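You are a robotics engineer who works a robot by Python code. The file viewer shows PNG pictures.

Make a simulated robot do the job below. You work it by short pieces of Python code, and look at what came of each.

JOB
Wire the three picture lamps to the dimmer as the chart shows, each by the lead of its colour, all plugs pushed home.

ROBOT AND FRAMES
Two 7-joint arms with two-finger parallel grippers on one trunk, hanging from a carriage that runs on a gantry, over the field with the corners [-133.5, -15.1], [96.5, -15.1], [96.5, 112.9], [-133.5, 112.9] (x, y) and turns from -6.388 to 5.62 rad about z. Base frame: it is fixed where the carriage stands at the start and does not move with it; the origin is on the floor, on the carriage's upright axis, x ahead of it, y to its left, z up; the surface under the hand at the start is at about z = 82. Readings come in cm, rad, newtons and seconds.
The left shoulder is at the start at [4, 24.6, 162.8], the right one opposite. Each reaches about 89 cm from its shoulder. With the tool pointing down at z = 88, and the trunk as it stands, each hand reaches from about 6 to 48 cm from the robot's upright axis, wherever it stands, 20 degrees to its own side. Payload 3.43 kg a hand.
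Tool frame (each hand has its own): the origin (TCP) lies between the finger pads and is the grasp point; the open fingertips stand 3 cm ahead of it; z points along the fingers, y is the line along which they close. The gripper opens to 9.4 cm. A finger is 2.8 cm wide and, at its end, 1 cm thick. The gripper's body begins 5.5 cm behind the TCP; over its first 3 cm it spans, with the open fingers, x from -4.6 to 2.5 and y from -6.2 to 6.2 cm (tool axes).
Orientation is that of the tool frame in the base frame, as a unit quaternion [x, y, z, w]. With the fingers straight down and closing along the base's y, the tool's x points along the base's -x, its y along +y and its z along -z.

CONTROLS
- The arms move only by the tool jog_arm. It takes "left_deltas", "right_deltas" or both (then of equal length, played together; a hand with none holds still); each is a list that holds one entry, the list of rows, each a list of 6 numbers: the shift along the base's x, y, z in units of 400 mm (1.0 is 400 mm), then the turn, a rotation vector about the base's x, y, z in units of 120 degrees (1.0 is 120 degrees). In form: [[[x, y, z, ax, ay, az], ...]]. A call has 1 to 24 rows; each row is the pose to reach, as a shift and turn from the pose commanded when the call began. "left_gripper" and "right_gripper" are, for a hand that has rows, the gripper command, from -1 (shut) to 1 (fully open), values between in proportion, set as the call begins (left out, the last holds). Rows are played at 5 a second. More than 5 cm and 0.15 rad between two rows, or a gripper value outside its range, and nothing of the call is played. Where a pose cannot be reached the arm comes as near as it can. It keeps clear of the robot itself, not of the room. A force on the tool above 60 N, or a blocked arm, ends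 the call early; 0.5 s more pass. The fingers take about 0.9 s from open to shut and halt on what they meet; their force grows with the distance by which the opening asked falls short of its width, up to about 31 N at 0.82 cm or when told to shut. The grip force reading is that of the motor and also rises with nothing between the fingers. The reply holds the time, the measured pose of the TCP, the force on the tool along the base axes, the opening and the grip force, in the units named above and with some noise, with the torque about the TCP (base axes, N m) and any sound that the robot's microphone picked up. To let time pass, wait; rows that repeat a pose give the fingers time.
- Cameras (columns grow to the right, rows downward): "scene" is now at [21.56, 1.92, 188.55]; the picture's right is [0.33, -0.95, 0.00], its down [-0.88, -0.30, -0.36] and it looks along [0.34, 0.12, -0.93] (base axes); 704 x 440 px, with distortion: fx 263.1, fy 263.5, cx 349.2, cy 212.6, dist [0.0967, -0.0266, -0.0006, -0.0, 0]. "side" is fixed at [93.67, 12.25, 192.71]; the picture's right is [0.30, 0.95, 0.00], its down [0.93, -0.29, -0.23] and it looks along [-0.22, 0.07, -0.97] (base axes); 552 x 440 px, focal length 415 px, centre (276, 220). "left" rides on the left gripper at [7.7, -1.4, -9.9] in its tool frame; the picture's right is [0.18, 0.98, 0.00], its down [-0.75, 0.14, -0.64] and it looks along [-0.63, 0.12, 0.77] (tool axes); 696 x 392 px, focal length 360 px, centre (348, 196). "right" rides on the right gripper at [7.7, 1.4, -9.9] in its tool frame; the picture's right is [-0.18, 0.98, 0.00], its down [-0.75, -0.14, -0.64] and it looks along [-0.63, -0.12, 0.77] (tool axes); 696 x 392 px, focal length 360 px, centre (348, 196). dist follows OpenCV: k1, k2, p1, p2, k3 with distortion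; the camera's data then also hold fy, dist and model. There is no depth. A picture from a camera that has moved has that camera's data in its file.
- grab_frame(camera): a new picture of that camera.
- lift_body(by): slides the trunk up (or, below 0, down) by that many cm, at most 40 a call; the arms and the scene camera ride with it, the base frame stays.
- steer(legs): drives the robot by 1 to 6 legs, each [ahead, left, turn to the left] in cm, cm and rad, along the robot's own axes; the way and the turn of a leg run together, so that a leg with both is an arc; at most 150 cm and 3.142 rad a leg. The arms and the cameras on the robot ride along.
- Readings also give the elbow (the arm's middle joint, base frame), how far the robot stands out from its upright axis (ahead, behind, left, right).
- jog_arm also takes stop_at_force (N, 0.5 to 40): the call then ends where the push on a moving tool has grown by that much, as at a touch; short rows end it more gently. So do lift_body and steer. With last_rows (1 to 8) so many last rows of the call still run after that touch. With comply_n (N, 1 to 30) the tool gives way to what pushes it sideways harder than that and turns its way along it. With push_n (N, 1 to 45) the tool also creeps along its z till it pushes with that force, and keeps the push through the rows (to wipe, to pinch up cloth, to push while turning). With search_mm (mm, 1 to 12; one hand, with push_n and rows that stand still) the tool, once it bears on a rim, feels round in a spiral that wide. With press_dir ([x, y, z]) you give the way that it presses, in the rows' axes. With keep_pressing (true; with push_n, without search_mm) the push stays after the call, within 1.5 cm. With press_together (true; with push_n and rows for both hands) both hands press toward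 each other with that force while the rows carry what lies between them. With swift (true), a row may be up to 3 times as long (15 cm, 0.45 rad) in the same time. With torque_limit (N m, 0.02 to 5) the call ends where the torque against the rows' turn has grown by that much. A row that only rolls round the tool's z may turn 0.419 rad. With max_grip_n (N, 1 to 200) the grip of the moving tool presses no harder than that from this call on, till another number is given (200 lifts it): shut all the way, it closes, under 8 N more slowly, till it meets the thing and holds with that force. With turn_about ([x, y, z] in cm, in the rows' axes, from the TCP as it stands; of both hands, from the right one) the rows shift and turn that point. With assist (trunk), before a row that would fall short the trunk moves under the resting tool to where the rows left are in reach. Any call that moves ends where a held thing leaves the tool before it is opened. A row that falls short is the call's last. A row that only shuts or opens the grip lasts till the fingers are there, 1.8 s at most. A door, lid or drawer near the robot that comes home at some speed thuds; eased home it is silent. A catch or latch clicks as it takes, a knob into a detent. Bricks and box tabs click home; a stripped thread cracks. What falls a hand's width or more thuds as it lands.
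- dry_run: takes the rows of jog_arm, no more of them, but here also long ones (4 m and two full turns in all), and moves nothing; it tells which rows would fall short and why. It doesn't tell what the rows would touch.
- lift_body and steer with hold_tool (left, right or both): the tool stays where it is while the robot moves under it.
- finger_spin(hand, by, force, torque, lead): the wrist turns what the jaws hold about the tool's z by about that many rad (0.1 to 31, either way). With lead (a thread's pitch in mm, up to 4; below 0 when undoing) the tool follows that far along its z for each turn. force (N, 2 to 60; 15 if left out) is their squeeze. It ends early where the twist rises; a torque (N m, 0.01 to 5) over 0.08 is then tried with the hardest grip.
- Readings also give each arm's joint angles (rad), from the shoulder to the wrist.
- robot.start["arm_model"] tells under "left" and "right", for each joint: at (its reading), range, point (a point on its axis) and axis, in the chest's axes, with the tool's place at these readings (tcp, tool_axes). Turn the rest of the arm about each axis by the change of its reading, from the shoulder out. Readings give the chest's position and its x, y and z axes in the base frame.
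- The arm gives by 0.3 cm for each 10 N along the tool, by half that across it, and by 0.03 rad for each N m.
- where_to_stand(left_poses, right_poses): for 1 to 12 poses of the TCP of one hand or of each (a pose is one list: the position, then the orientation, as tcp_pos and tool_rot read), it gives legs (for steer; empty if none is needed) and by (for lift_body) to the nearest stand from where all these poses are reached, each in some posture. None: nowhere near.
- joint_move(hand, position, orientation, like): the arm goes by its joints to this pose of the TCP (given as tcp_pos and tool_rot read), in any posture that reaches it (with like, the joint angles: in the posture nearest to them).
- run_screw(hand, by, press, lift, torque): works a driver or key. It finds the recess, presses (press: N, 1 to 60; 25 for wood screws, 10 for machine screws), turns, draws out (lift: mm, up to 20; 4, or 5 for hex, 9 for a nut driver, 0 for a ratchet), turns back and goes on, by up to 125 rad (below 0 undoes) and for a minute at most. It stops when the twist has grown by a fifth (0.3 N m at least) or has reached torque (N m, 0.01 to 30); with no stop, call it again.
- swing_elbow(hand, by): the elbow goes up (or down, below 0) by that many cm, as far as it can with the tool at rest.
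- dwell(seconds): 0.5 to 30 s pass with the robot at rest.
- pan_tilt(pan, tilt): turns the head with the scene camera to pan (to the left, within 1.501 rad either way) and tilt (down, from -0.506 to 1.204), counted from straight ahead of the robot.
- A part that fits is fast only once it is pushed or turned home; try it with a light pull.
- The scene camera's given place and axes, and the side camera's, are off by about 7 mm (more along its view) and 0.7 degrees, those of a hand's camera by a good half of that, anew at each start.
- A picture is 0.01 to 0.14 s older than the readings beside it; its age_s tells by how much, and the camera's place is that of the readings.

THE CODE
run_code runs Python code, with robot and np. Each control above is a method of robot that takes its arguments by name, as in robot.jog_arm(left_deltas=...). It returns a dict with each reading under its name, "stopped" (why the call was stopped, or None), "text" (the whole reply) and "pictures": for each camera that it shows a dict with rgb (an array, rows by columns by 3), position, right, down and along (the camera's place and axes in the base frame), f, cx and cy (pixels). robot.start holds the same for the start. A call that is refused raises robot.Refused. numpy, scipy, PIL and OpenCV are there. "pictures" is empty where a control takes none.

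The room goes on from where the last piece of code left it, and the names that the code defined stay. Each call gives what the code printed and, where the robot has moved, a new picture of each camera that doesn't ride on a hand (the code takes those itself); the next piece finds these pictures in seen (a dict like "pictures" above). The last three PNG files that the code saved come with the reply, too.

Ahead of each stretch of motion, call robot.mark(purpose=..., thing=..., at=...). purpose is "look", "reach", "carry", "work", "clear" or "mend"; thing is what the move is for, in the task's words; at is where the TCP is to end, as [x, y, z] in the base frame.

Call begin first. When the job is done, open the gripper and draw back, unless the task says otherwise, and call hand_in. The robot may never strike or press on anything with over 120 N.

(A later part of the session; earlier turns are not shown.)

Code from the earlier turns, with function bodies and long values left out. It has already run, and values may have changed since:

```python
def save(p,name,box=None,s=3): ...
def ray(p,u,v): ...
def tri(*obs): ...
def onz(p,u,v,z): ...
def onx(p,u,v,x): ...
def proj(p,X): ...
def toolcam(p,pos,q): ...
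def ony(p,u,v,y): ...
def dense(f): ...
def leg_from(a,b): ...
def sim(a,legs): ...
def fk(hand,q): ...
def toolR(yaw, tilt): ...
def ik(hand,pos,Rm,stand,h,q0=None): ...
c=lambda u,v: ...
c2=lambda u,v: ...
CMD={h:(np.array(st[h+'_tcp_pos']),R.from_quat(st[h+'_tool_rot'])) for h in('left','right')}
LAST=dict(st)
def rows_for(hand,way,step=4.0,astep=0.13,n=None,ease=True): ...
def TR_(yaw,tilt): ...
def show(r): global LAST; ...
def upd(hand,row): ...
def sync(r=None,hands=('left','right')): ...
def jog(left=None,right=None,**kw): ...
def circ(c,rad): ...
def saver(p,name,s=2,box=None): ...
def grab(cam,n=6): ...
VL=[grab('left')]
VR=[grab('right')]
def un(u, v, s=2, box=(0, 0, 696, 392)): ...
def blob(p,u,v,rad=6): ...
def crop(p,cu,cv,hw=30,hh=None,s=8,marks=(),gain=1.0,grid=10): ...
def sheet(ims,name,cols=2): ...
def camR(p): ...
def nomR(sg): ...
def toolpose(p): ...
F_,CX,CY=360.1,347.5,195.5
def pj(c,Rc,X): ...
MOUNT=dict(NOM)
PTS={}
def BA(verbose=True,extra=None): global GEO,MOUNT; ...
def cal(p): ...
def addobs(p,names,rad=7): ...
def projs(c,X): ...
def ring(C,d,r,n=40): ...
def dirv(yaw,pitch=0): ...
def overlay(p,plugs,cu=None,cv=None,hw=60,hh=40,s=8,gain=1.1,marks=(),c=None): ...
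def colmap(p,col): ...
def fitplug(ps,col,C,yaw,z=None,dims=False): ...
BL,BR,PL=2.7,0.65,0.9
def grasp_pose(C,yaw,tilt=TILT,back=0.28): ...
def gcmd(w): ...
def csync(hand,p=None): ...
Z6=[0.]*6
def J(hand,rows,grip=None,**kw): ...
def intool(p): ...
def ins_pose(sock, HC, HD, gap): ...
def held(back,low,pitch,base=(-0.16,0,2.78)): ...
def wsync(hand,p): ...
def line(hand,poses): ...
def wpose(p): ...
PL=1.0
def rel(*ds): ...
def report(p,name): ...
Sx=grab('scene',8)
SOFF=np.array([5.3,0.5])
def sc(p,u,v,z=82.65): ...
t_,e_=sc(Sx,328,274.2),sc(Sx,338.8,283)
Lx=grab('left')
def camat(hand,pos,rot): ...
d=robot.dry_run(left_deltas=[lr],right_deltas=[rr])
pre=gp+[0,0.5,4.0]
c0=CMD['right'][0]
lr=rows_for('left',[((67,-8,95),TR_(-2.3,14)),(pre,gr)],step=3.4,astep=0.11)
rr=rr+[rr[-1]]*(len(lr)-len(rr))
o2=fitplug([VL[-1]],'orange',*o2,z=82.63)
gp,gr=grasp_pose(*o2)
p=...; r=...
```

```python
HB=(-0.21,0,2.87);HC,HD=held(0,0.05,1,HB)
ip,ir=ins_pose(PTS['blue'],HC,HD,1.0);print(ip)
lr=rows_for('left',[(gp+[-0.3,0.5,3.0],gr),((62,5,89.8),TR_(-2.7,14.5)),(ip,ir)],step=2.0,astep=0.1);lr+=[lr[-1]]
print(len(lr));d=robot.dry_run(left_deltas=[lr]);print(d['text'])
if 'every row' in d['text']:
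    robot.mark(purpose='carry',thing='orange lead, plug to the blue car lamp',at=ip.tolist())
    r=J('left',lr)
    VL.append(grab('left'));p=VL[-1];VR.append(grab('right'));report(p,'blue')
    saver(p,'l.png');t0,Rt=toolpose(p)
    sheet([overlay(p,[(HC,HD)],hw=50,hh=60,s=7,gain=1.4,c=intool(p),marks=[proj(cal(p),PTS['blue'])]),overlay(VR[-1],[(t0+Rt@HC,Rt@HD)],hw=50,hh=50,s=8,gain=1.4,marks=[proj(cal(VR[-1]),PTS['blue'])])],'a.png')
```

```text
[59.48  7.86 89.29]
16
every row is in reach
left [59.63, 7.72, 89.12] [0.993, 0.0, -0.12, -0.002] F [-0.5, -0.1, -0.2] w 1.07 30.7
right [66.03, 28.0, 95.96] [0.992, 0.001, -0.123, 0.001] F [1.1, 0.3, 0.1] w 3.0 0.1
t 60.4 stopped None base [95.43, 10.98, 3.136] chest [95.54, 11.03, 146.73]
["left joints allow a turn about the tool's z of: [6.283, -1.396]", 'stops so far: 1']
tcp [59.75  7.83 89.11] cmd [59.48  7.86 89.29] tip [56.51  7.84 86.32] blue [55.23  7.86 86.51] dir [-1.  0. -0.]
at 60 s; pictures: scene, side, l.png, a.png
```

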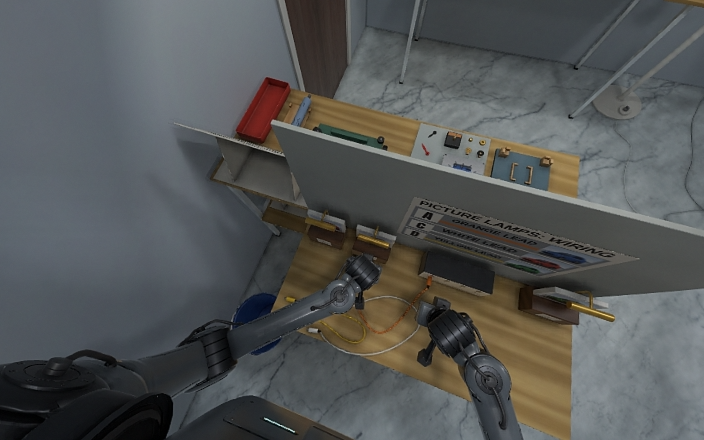

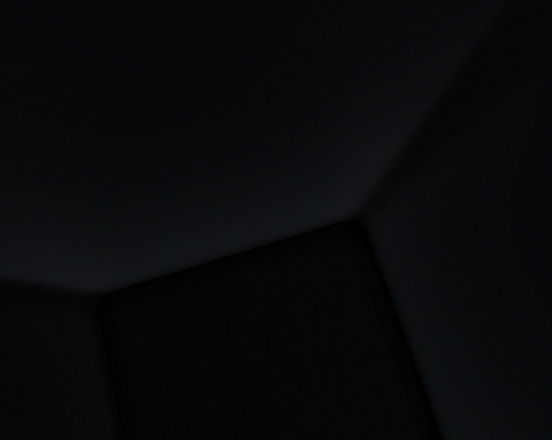

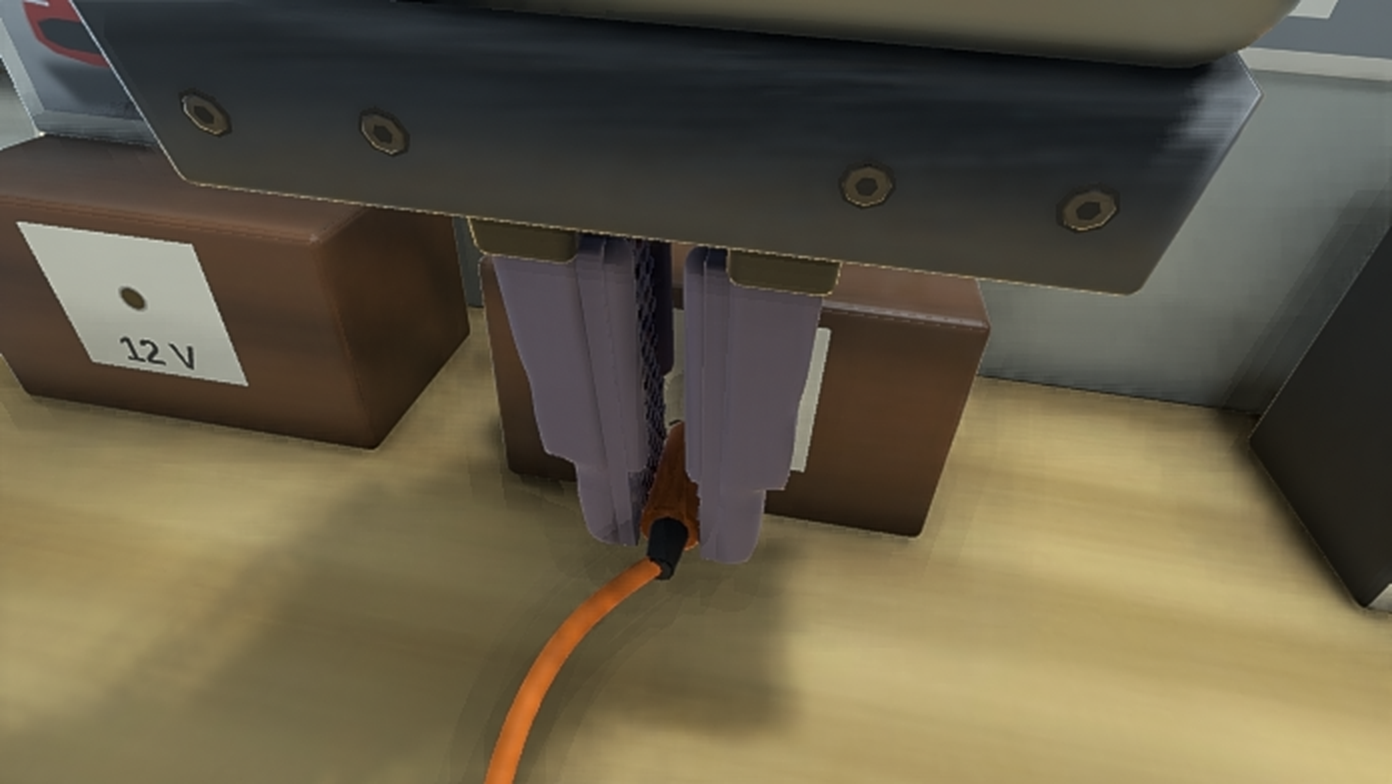

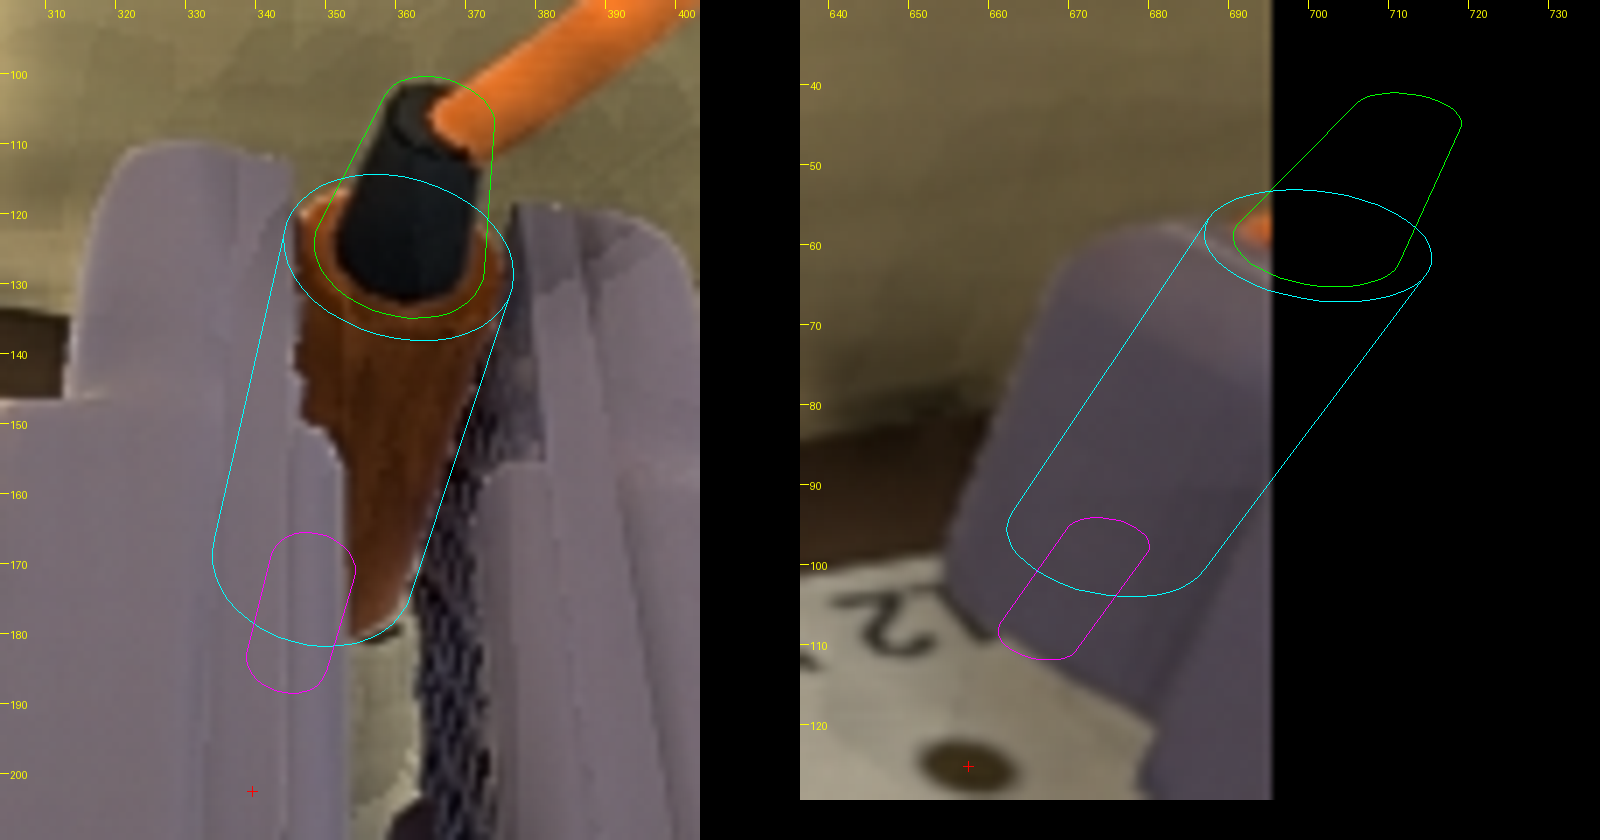

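```python
addobs(p,['red'],rad=11);BA(False);report(p,'blue')
def tip_of(p):
    t0,Rt=wpose(p) if 'W' in p else toolpose(p);return t0+Rt@(HC+(BL/2+PL)*HD)
dl=PTS['blue']+[0.3,0,0]-tip_of(p);print(dl)
robot.mark(purpose='work',thing='orange plug into the blue car lamp',at=ins_pose(PTS['blue'],HC,HD,-PL)[0].tolist())
r=J('left',rel(dl*[.5,.8,.8],dl,dl),stop_at_force=5)
VL.append(grab('left'));p=VL[-1];addobs(p,['red'],rad=11);BA(False);report(p,'blue')
```

```text
red pred [630.35 243.61] seen [629.02 242.1 ]
tcp [59.75  7.81 89.14] cmd [59.48  7.86 89.29] tip [56.51  7.82 86.35] blue [55.23  7.86 86.51] dir [-1.  0. -0.]
[-0.98  0.04  0.16]
left [58.63, 7.71, 89.33] [0.993, 0.0, -0.12, -0.001] F [-0.4, 0.7, 0.2] w 1.07 31.2
right [66.02, 27.99, 95.97] [0.992, 0.001, -0.123, 0.001] F [0.0, 0.4, 0.1] w 3.0 0.0
t 61.2 stopped None base [95.43, 10.98, 3.136] chest [95.53, 11.03, 146.73]
["left joints allow a turn about the tool's z of: [6.283, -1.396]", 'stops so far: 1']
red pred [642.22 225.72] seen [643.96 227.35]
tcp [58.5   7.7  89.39] cmd [58.5   7.9  89.45] tip [55.27  7.7  86.59] blue [55.23  7.86 86.51] dir [-1. -0. -0.]
at 61 s; pictures: scene, side
```

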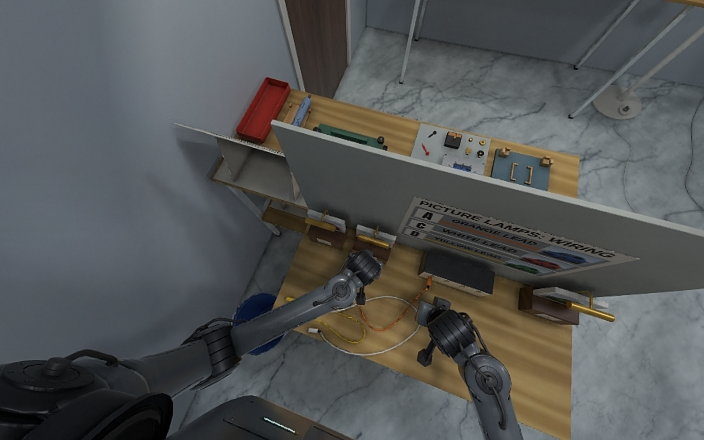

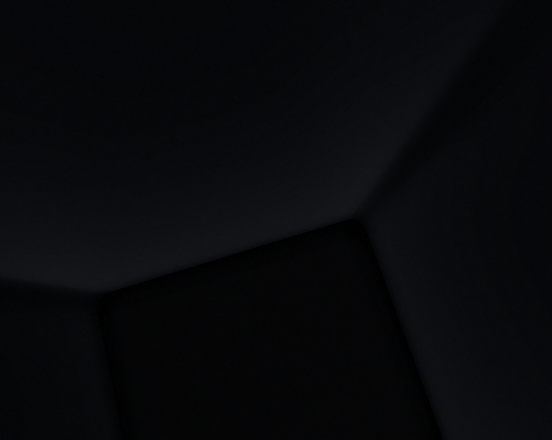

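```python
r=J('left',rel((0,0.15,-0.03)))
r=J('left',[Z6]*2,push_n=15,search_mm=3,press_dir=[-1,0,0])
VL.append(grab('left'));p=VL[-1];addobs(p,['red'],rad=11);BA(False);report(p,'blue')
overlay(p,[(HC,HD)],hw=50,hh=60,s=7,gain=1.4,c=intool(p),marks=[proj(cal(p),PTS['blue'])]).save('a.png')
```

```text
left [58.5, 7.96, 89.22] [0.993, 0.001, -0.121, -0.001] F [1.1, -1.6, -0.9] w 1.07 30.6
right [66.04, 27.96, 95.96] [0.992, 0.001, -0.123, 0.001] F [1.0, -0.1, 0.1] w 3.0 0.0
t 61.9 stopped None base [95.43, 10.97, 3.136] chest [95.54, 11.01, 146.73]
["left joints allow a turn about the tool's z of: [6.283, -1.396]", 'stops so far: 1']
left [57.43, 7.86, 89.39] [0.996, -0.005, -0.093, -0.002] F [4.9, -1.5, -1.2] w 1.07 31.4
right [65.87, 28.05, 95.96] [0.992, 0.001, -0.123, 0.001] F [0.5, 0.6, -0.3] w 3.0 0.1
t 65.4 stopped stopped in row 2 (left hand): it sank and bears again, or is held from two sides; the commanded pose is now the measured one base [95.42, 10.97, 3.136] chest [95.58, 11.0, 146.73]
["left joints allow a turn about the tool's z of: [6.109, -1.396]", 'the left tool went since the first touch: [-0.8, -0.03, 0.13]', 'heard: snap', 'stops so far: 1', 'stopped in row 2 (left hand): it sank and bears again, or is held from two sides; the commanded pose is now the measured one']
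red pred [666.49 215.98] seen [666.   216.55]
tcp [57.46  7.93 89.55] cmd [57.43  7.86 89.39] tip [54.38  7.97 86.58] blue [55.23  7.86 86.51] dir [-1.    0.01 -0.06]
at 65 s; pictures: scene, side, a.png
```

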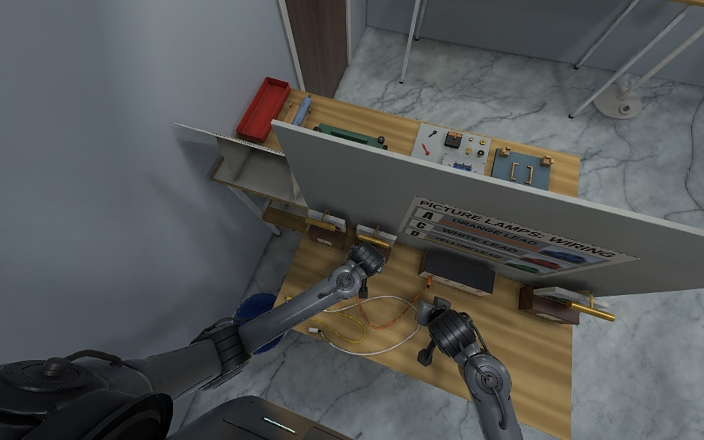

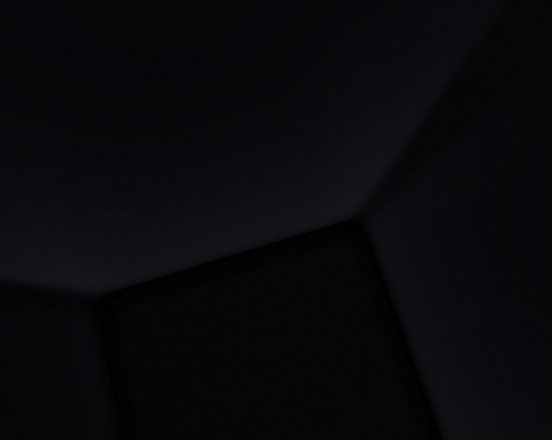

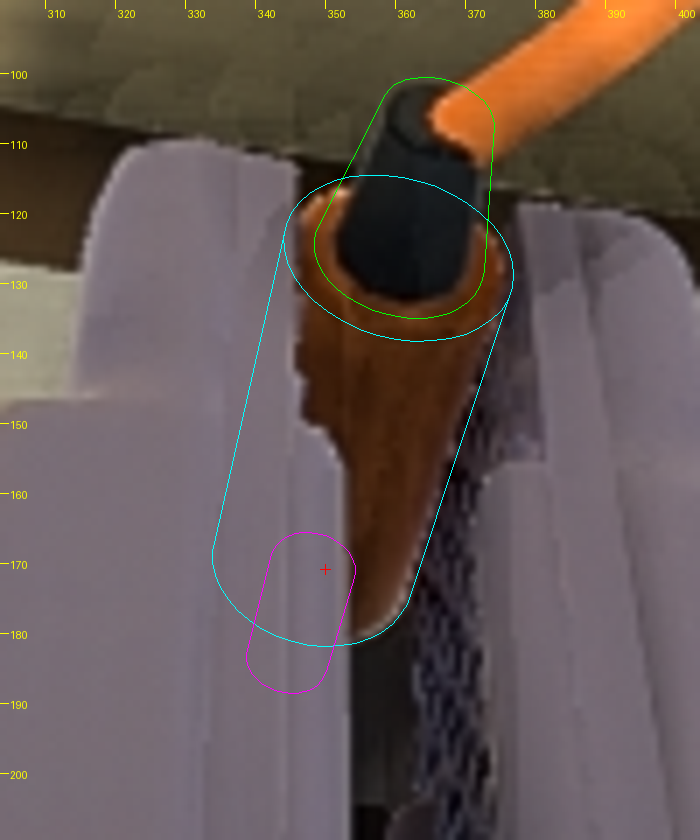

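```python
robot.mark(purpose='work',thing='orange plug in the blue car lamp, light pull',at=(CMD['left'][0]+[0.25,0,0]).tolist())
r=J('left',rel((0.13,0,-.02),(0.25,0,-.05),(0.25,0,-.05),(0.25,0,-.05)))
p=grab('left');print(np.round(blob(p,666,216.5,rad=11),2))
Rx=grab('right');saver(Rx,'r.png')
Sx=grab('scene',8);save(Sx,'s.png',(260,220,500,380),6)
```

```text
left [57.45, 7.86, 89.38] [0.995, -0.005, -0.095, -0.002] F [0.6, 0.3, -0.3] w 1.07 31.1
right [65.88, 27.99, 95.9] [0.992, 0.001, -0.123, 0.001] F [-1.0, -0.3, -0.1] w 3.0 0.1
t 66.2 stopped None base [95.43, 10.98, 3.136] chest [95.54, 11.02, 146.73]
["left joints allow a turn about the tool's z of: [6.109, -1.396]", 'stops so far: 1']
[666.23 216.96]
at 66 s; pictures: scene, side, r.png, s.png
```

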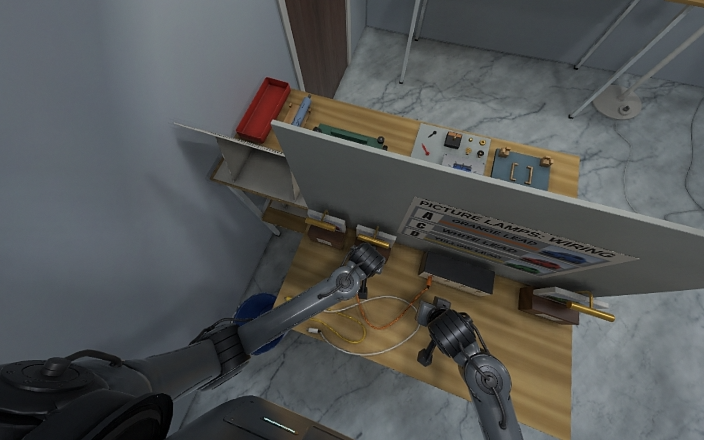

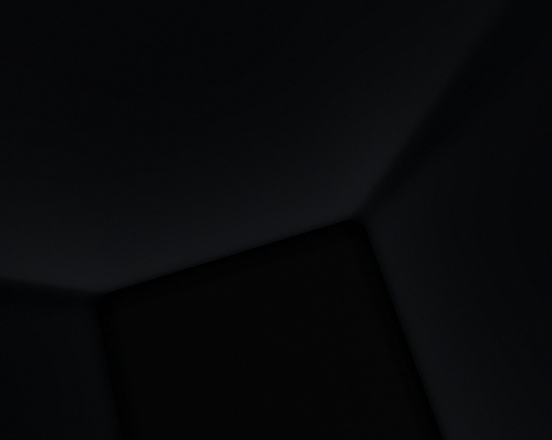

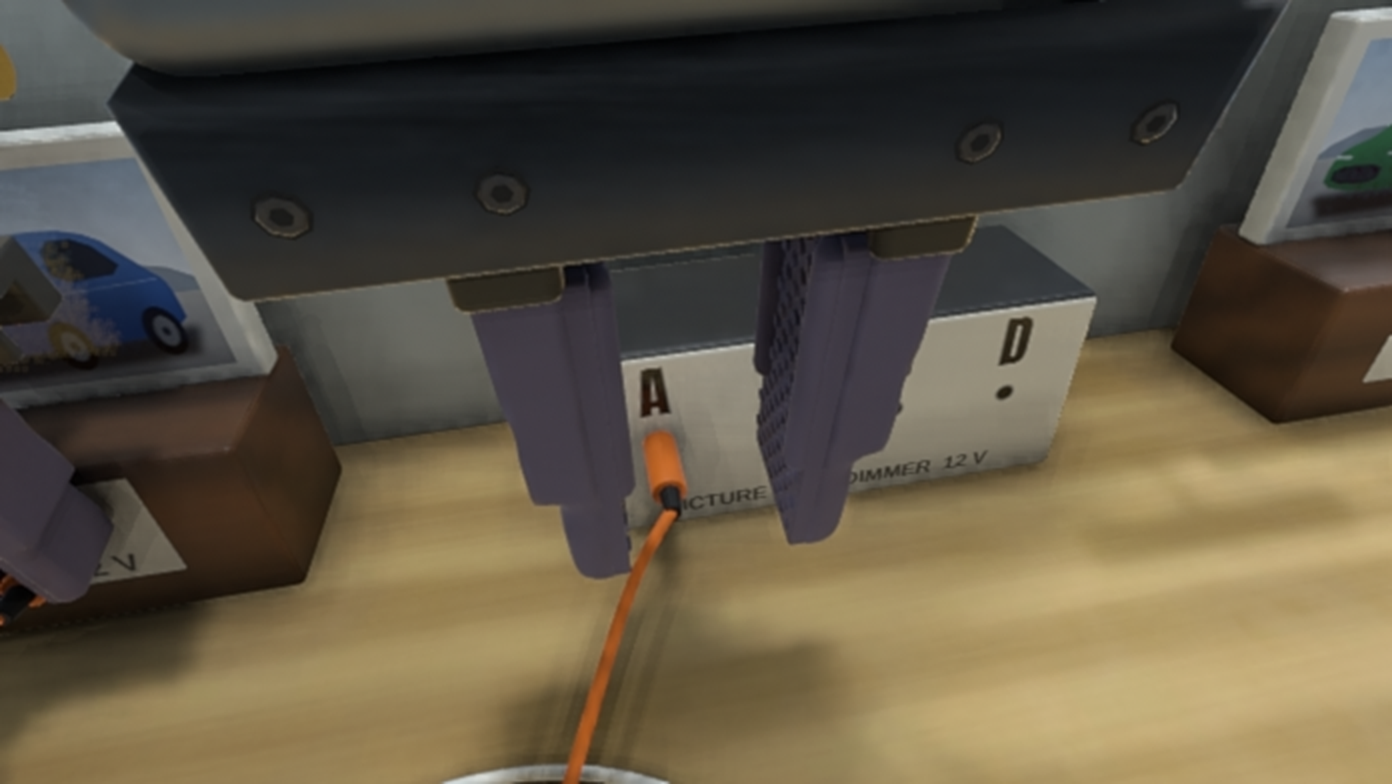

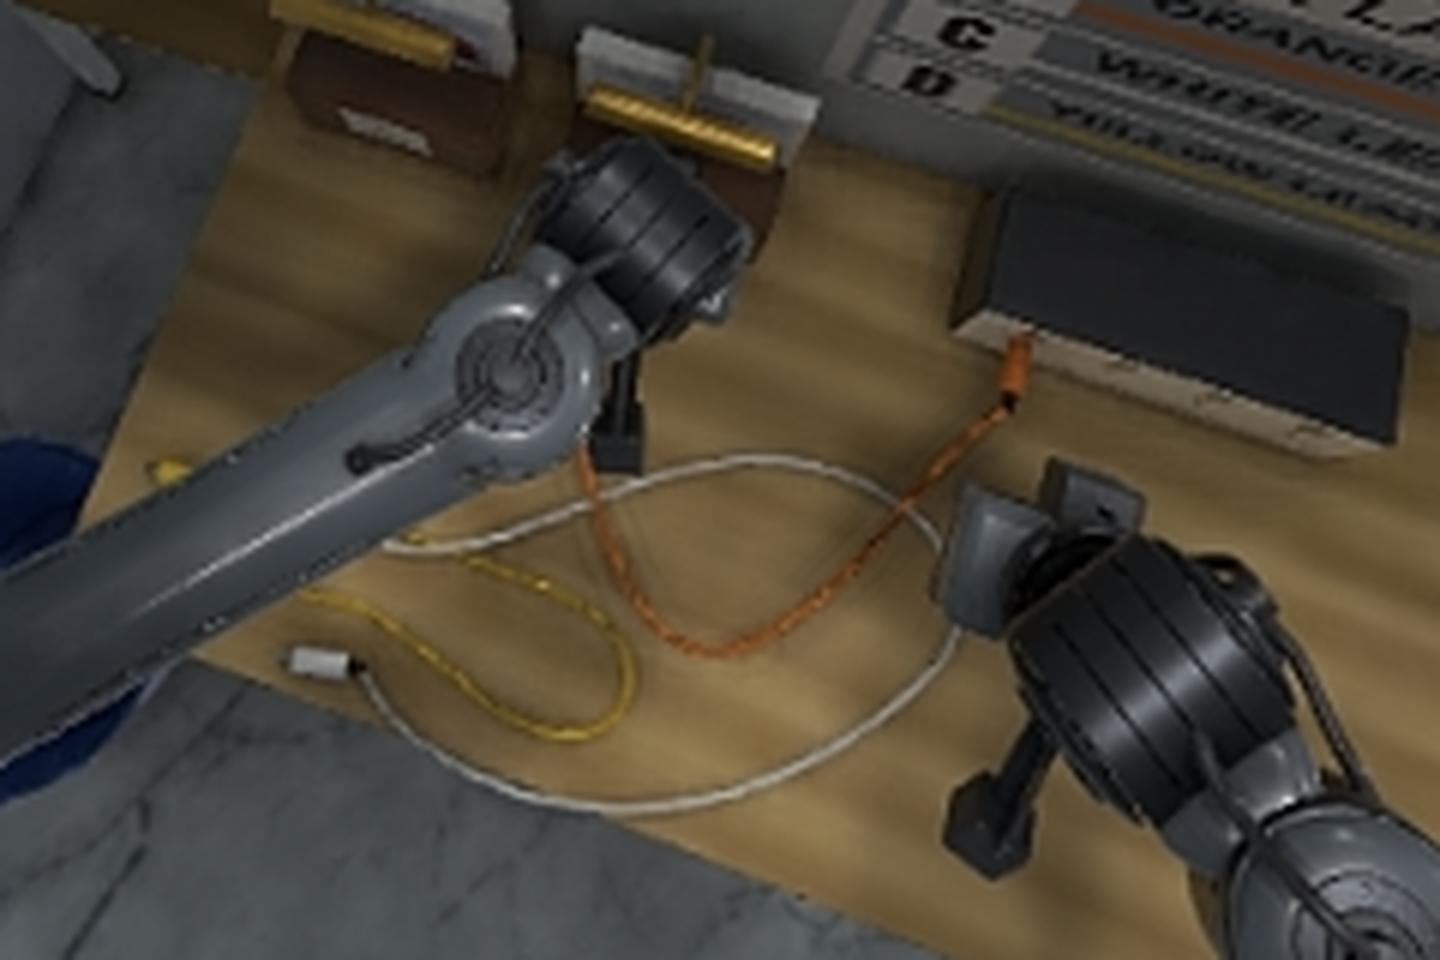

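```python
r=J('left',rel((0.2,0,0),(0.2,0,0),(0.2,0,0)))
p=grab('left');print(np.round(blob(p,666,216.5,rad=11),2))
V=VL[3];c_=cal(V)
def guess(c_,a,b,z=82.68):
    A_,B_=onz(c_,*a,z),onz(c_,*b,z);return (A_+B_)/2,float(np.arctan2(*(A_-B_)[[1,0]]))
w1=fitplug([V],'white',*guess(c_,un(250,478),un(273,532)),z=82.68)
y1=fitplug([V],'yellow',*guess(c_,un(361,338),un(347,378)),z=82.68)
y2=fitplug([V],'yellow',*guess(c_,un(240,345),un(219,388)),z=82.68)
overlay(V,[(q[0],dirv(q[1])) for q in(w1,y1,y2)],hw=90,hh=90,s=6).save('a.png')
print([proj(Sx,q[0]) for q in(w1,y1,y2)])
sheet([crop(Sx,315,320,40,30,14,gain=1.5)],'s.png',1)
print('edge',onz(c_,*un(0,502),82.05),onz(c_,*un(188,310),82.05))
```

```text
left [57.46, 7.85, 89.36] [0.995, -0.006, -0.098, -0.003] F [-3.8, 0.2, -2.1] w 1.07 30.7
right [65.77, 27.99, 96.0] [0.992, 0.001, -0.123, 0.001] F [-0.2, 0.5, 1.0] w 3.0 0.0
t 66.9 stopped None base [95.43, 10.98, 3.136] chest [95.49, 11.04, 146.73]
["left joints allow a turn about the tool's z of: [6.109, -1.396]", 'stops so far: 1']
[666.57 217.28]
fit [76.231 -4.993 -1.023] -0.67
fit [ 75.771 -12.021  -1.489] -0.45
fit [ 79.753 -11.683  -1.43 ] -0.49
[array([304.61, 308.25]), array([284.79, 299.37]), array([280.43, 312.65])]
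edge [83.57 -5.94 82.05] [ 83.62 -16.96  82.05]
at 67 s; pictures: scene, side, a.png, s.png
```

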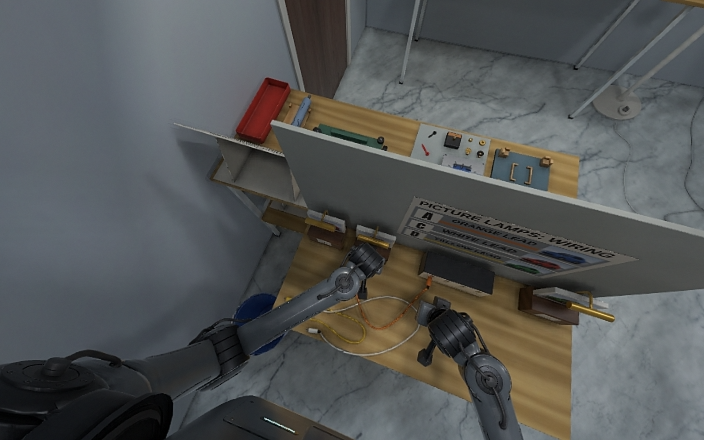

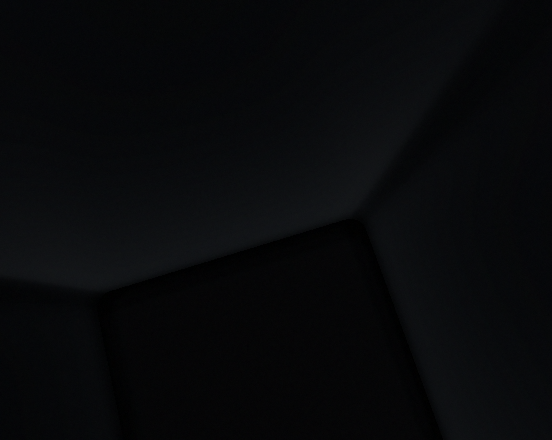

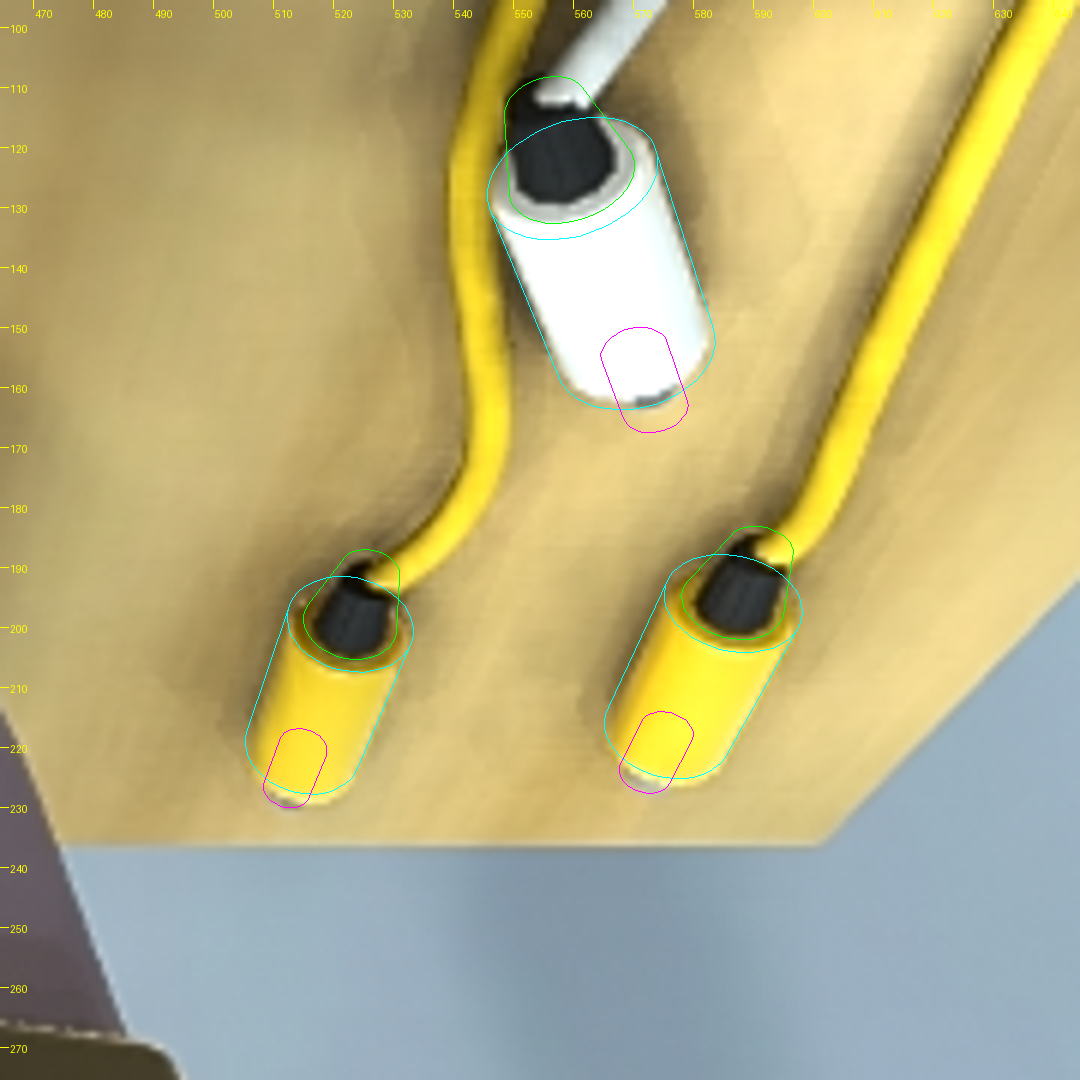

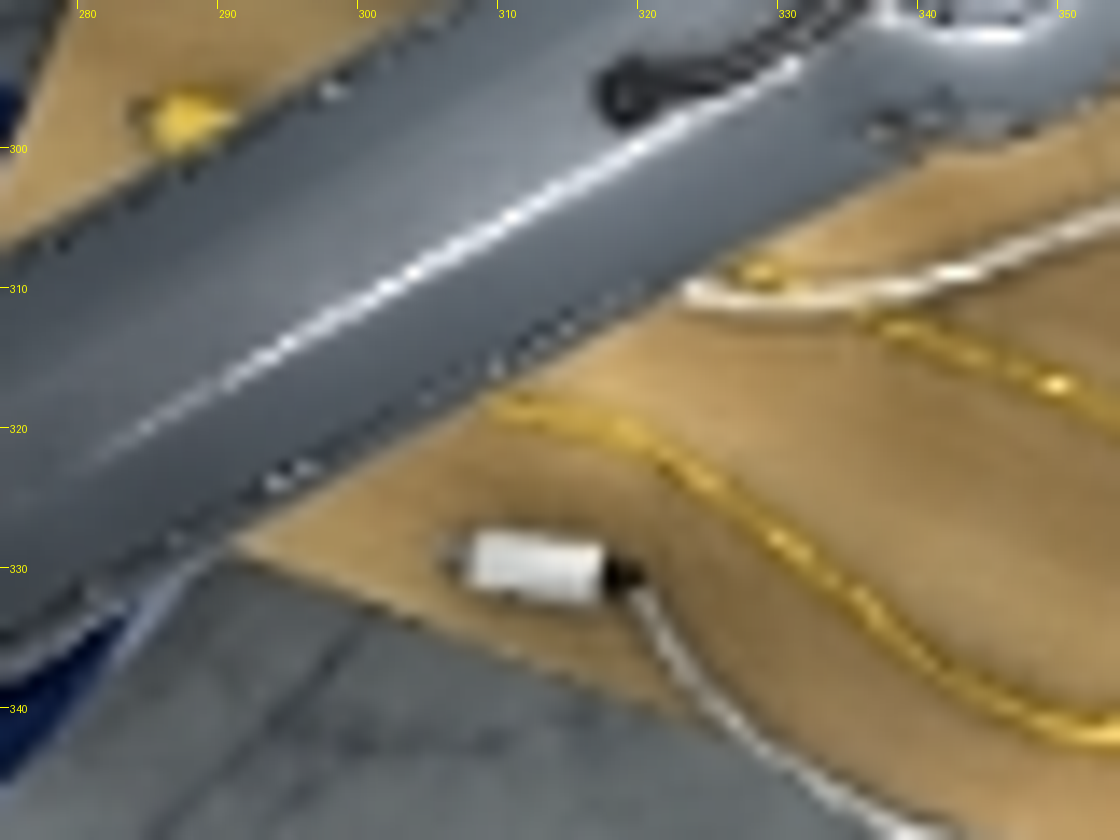

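```python
SOFF=np.array([5.6,-0.2])
t_,e_=sc(Sx,308,329.6),sc(Sx,317.6,330.3);w2=(np.r_[((t_+e_)/2)[:2],82.68],float(np.arctan2(*(t_-e_)[[1,0]])));print(w2)
gp,gr=grasp_pose(*w2);pre=gp+[0,0.5,4.0]
c0=CMD['left'][0]
lr=rows_for('left',[(c0+[1.2,0,2.6],CMD['left'][1]),((65,0,95),TR_(np.pi+0.1,14)),((68,-24,97),TR_(-2.6,14))],step=3.6)
rr=[Z6]*3+rows_for('right',[((77,13,95),TR_(-2.0,14)),(pre,gr)],step=3.4,astep=0.115)
print(len(lr),len(rr));lr=lr+[lr[-1]]*(len(rr)-len(lr))
d=robot.dry_run(left_deltas=[lr],right_deltas=[rr]);print(d['text'])
if 'every row' in d['text']:
    robot.mark(purpose='clear',thing='orange plug in the blue car lamp',at=[68,-24,97])
    r=J('left',[Z6],grip=gcmd(3.0))
    robot.mark(purpose='reach',thing='white lead, plug for dimmer C',at=gp.tolist())
    r=jog(lr,rr);print(r['right_joint angles'],r['left_elbow'],r['right_elbow'])
    VR.append(grab('right'));p=VR[-1];print(toolpose(p)[0],CMD['right'][0]);saver(p,'r.png')
    w2=fitplug([p],'white',*w2,z=82.68)
    overlay(p,[(w2[0],dirv(w2[1]))],hw=60,hh=60,s=8).save('a.png')
```

```text
(array([81.69, -1.83, 82.68]), -1.3180007626761727)
12 20
every row is in reach
left [57.44, 7.95, 89.34] [0.995, -0.006, -0.1, -0.003] F [-0.3, -0.4, 0.5] w 2.99 0.1
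right [65.88, 28.06, 95.9] [0.992, 0.001, -0.123, 0.001] F [0.7, 0.2, 0.4] w 3.0 0.0
t 68.3 stopped None base [95.44, 10.97, 3.136] chest [95.53, 11.03, 146.73]
["left joints allow a turn about the tool's z of: [6.109, -1.396]", 'stops so far: 1']
left [67.97, -24.15, 97.13] [0.956, 0.266, -0.122, 0.032] F [0.0, -0.4, 1.5] w 2.99 0.1
right [81.42, -0.29, 89.41] [0.606, 0.784, -0.082, 0.104] F [0.1, 0.1, 0.6] w 3.0 0.1
t 72.8 stopped None base [95.43, 10.98, 3.136] chest [95.54, 11.03, 146.75]
["left joints allow a turn about the tool's z of: [5.411, -1.571]", "right joints allow a turn about the tool's z of: [3.316, -4.712]", 'stops so far: 1']
[0.087, 0.141, -1.204, 1.627, -0.829, -1.183, 0.211] [106.31, -9.9, 116.42] [87.54, 37.36, 112.82]
[81.36 -0.26 89.45] [81.42 -0.31 89.43]
fit [81.728 -1.89  -1.375] -0.67
at 73 s; pictures: scene, side, r.png, a.png
```

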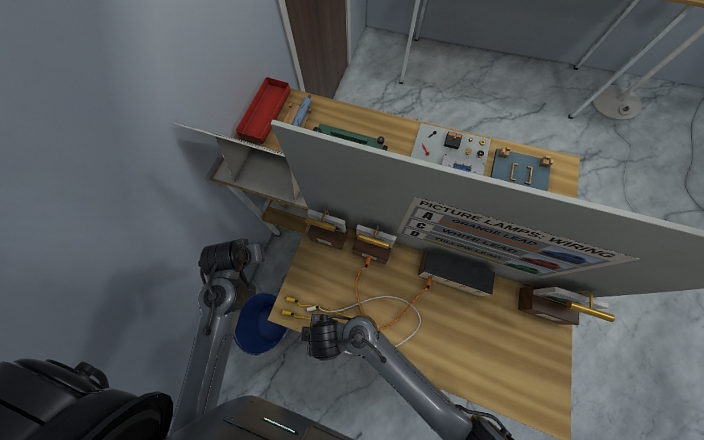

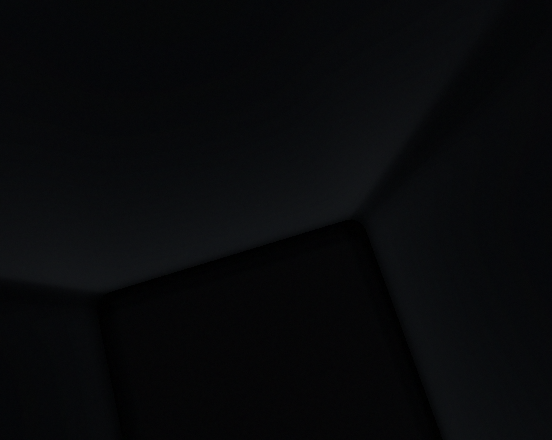

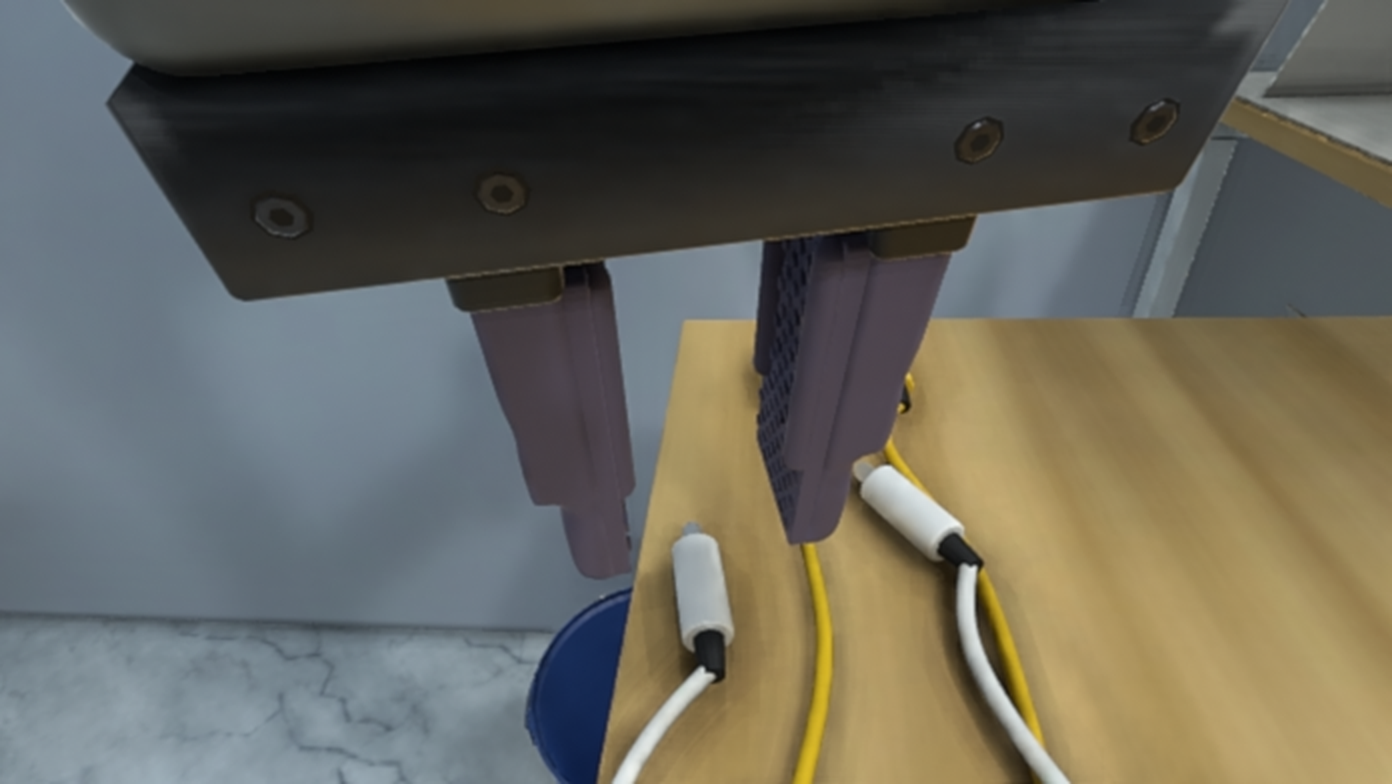

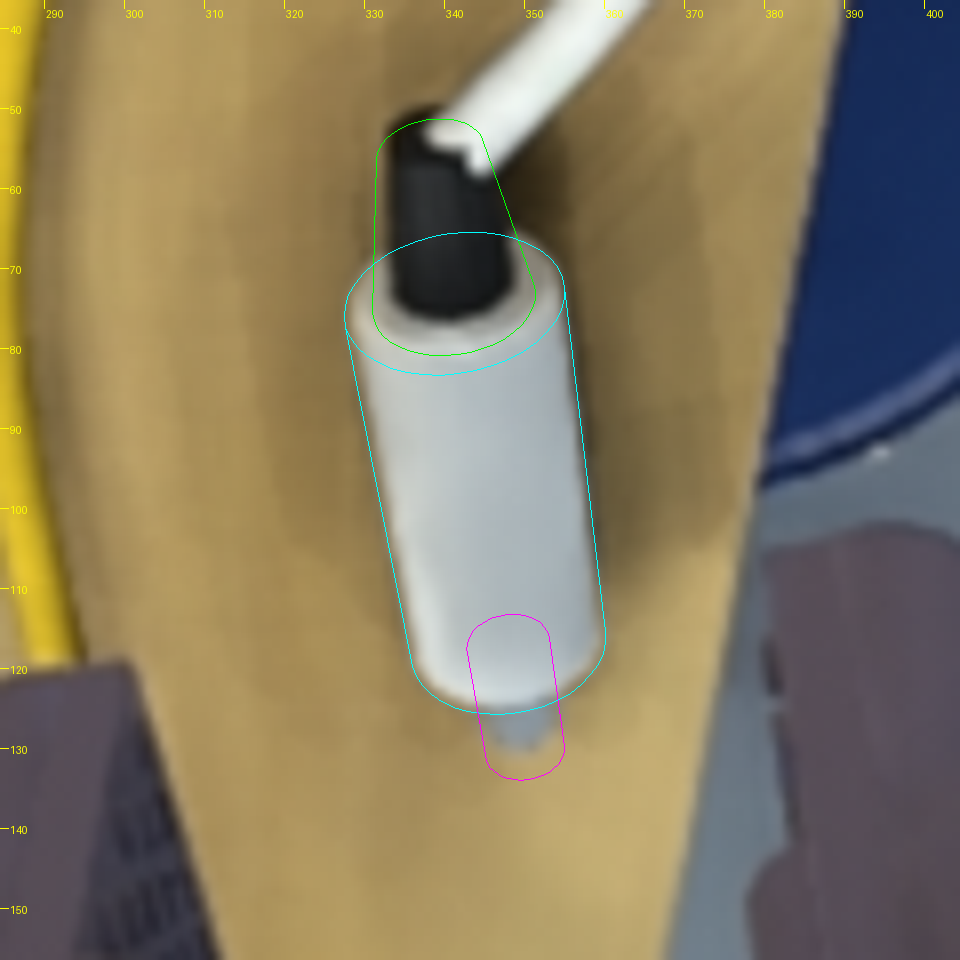

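```python
w2=(w2[0]-0.1*dirv(w2[1]),w2[1])
gp,gr=grasp_pose(*w2);gp=gp+[0,0,-0.02]
r=J('right',rows_for('right',[(gp+[0,0.1,1.6],gr),(gp,gr)],n=6),grip=gcmd(2.4),stop_at_force=5)
if not r['stopped']:
    r=J('right',[Z6],grip=-1)
    p=grab('right');t0,Rt=toolpose(p);print(t0,gp);G=p
    t0=(t0+np.array(r['right_tcp_pos'])+gp)/3
    HB=Rt.T@(w2[0]-t0);print(HB,Rt.T@dirv(w2[1]));HB[1]=0
    HC,HD=held(0,0,0,HB)
    overlay(p,[(HC,HD)],hw=60,hh=60,s=8,gain=1.3,c=intool(p)).save('a.png')
```

```text
left [67.97, -24.15, 97.14] [0.956, 0.266, -0.122, 0.032] F [0.2, 0.0, 0.1] w 2.99 0.0
right [81.45, -0.55, 85.24] [0.629, 0.767, -0.082, 0.101] F [-1.0, -0.9, -0.4] w 2.39 0.0
t 74.8 stopped None base [95.43, 10.97, 3.136] chest [95.53, 11.03, 146.75]
["right joints allow a turn about the tool's z of: [2.793, -4.538]", 'stops so far: 1']
left [67.96, -24.15, 97.14] [0.956, 0.266, -0.122, 0.032] F [0.2, -0.3, -0.2] w 2.99 0.1
right [81.45, -0.55, 85.23] [0.629, 0.767, -0.082, 0.101] F [-0.2, 0.4, 1.3] w 1.09 31.0
t 75.5 stopped None base [95.43, 10.97, 3.136] chest [95.53, 11.02, 146.75]
["right joints allow a turn about the tool's z of: [2.793, -4.538]", 'stops so far: 1']
[81.42 -0.72 85.38] [81.5  -0.76 85.41]
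[-0.41  0.03  2.87] [-0.97  0.    0.26]
at 76 s; pictures: scene, side, a.png
```

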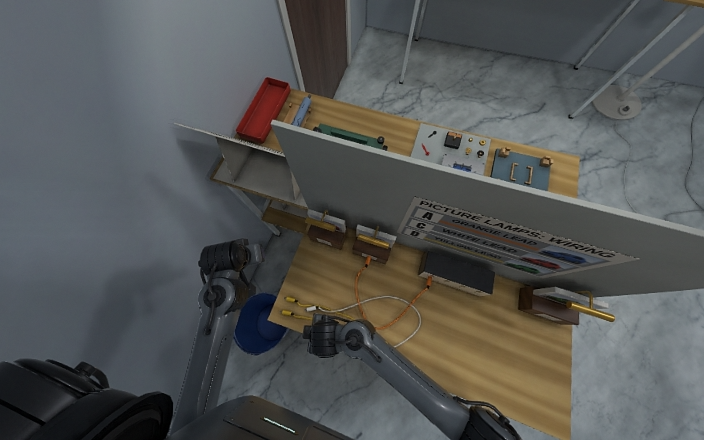

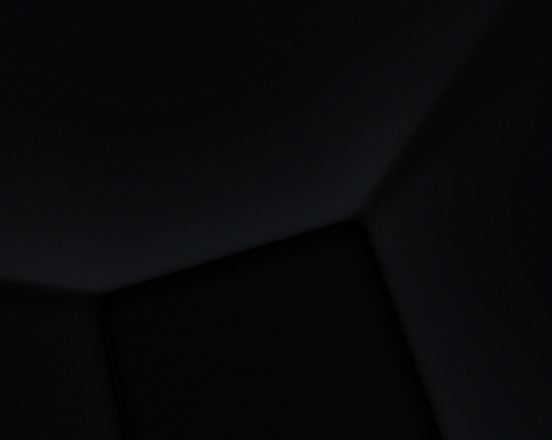

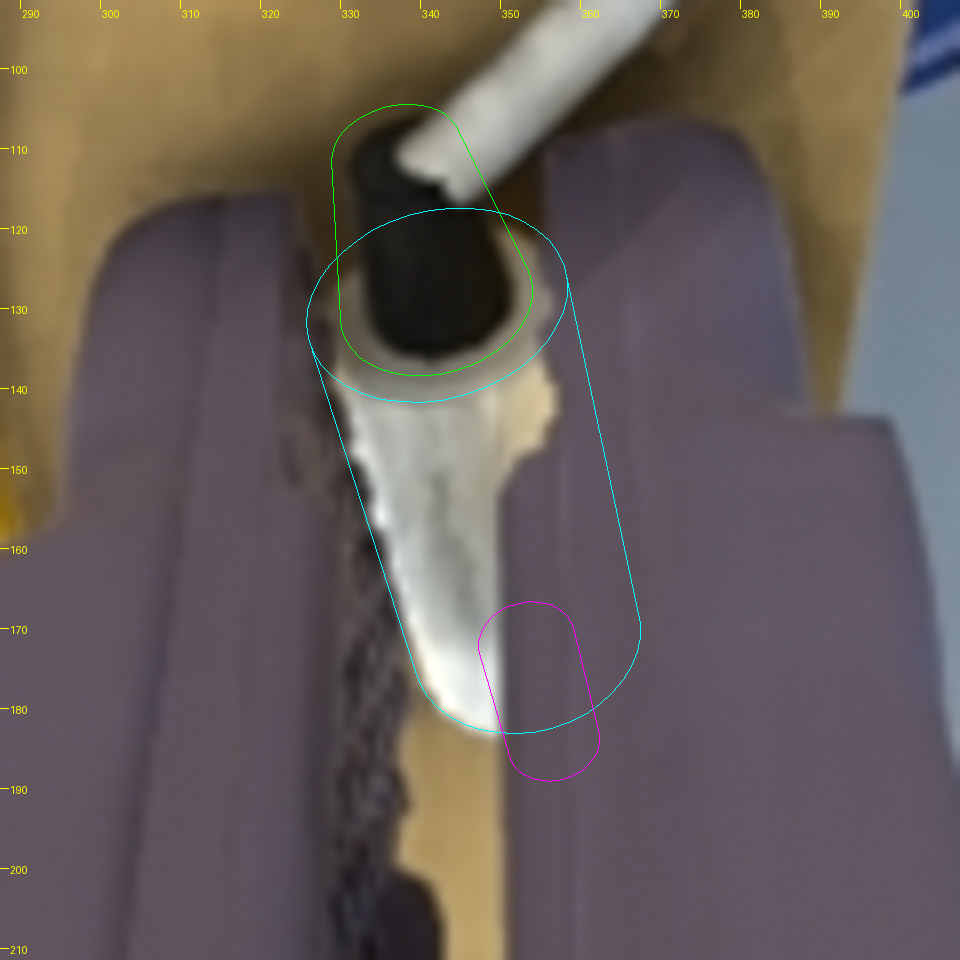

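```python
HB=np.array([-0.43,0,2.85]);HC,HD=held(0,0.03,0.5,HB)
rr=rows_for('right',[(gp+[-0.5,0.5,6],gr),((77,14,101),TR_(-1.8,15)),((72,31,103),TR_(-2.55,15)),((67,37,98),TR_(-3.05,15))],step=3.2,astep=0.1)
print(len(rr));d=robot.dry_run(right_deltas=[rr]);print(d['text'])
if 'every row' in d['text']:
    robot.mark(purpose='carry',thing='white lead, plug to dimmer C',at=ins_pose(PTS['C'],HC,HD,1.0)[0].tolist())
    r=J('right',rr)
    VR.append(grab('right'));p=VR[-1];saver(p,'r.png')
    Sx=grab('scene',8);save(Sx,'s.png',(260,220,540,400),5)
```

```text
21
every row is in reach
left [67.97, -24.16, 97.14] [0.956, 0.266, -0.122, 0.032] F [-0.8, -0.1, 0.5] w 2.99 0.1
right [66.97, 37.06, 97.78] [0.99, 0.046, -0.131, 0.005] F [-0.2, -0.4, -0.3] w 1.09 31.2
t 81.1 stopped None base [95.43, 10.97, 3.136] chest [95.61, 11.09, 146.58]
["right joints allow a turn about the tool's z of: [0.873, -5.411]", 'stops so far: 1']
at 81 s; pictures: scene, side, r.png, s.png
```

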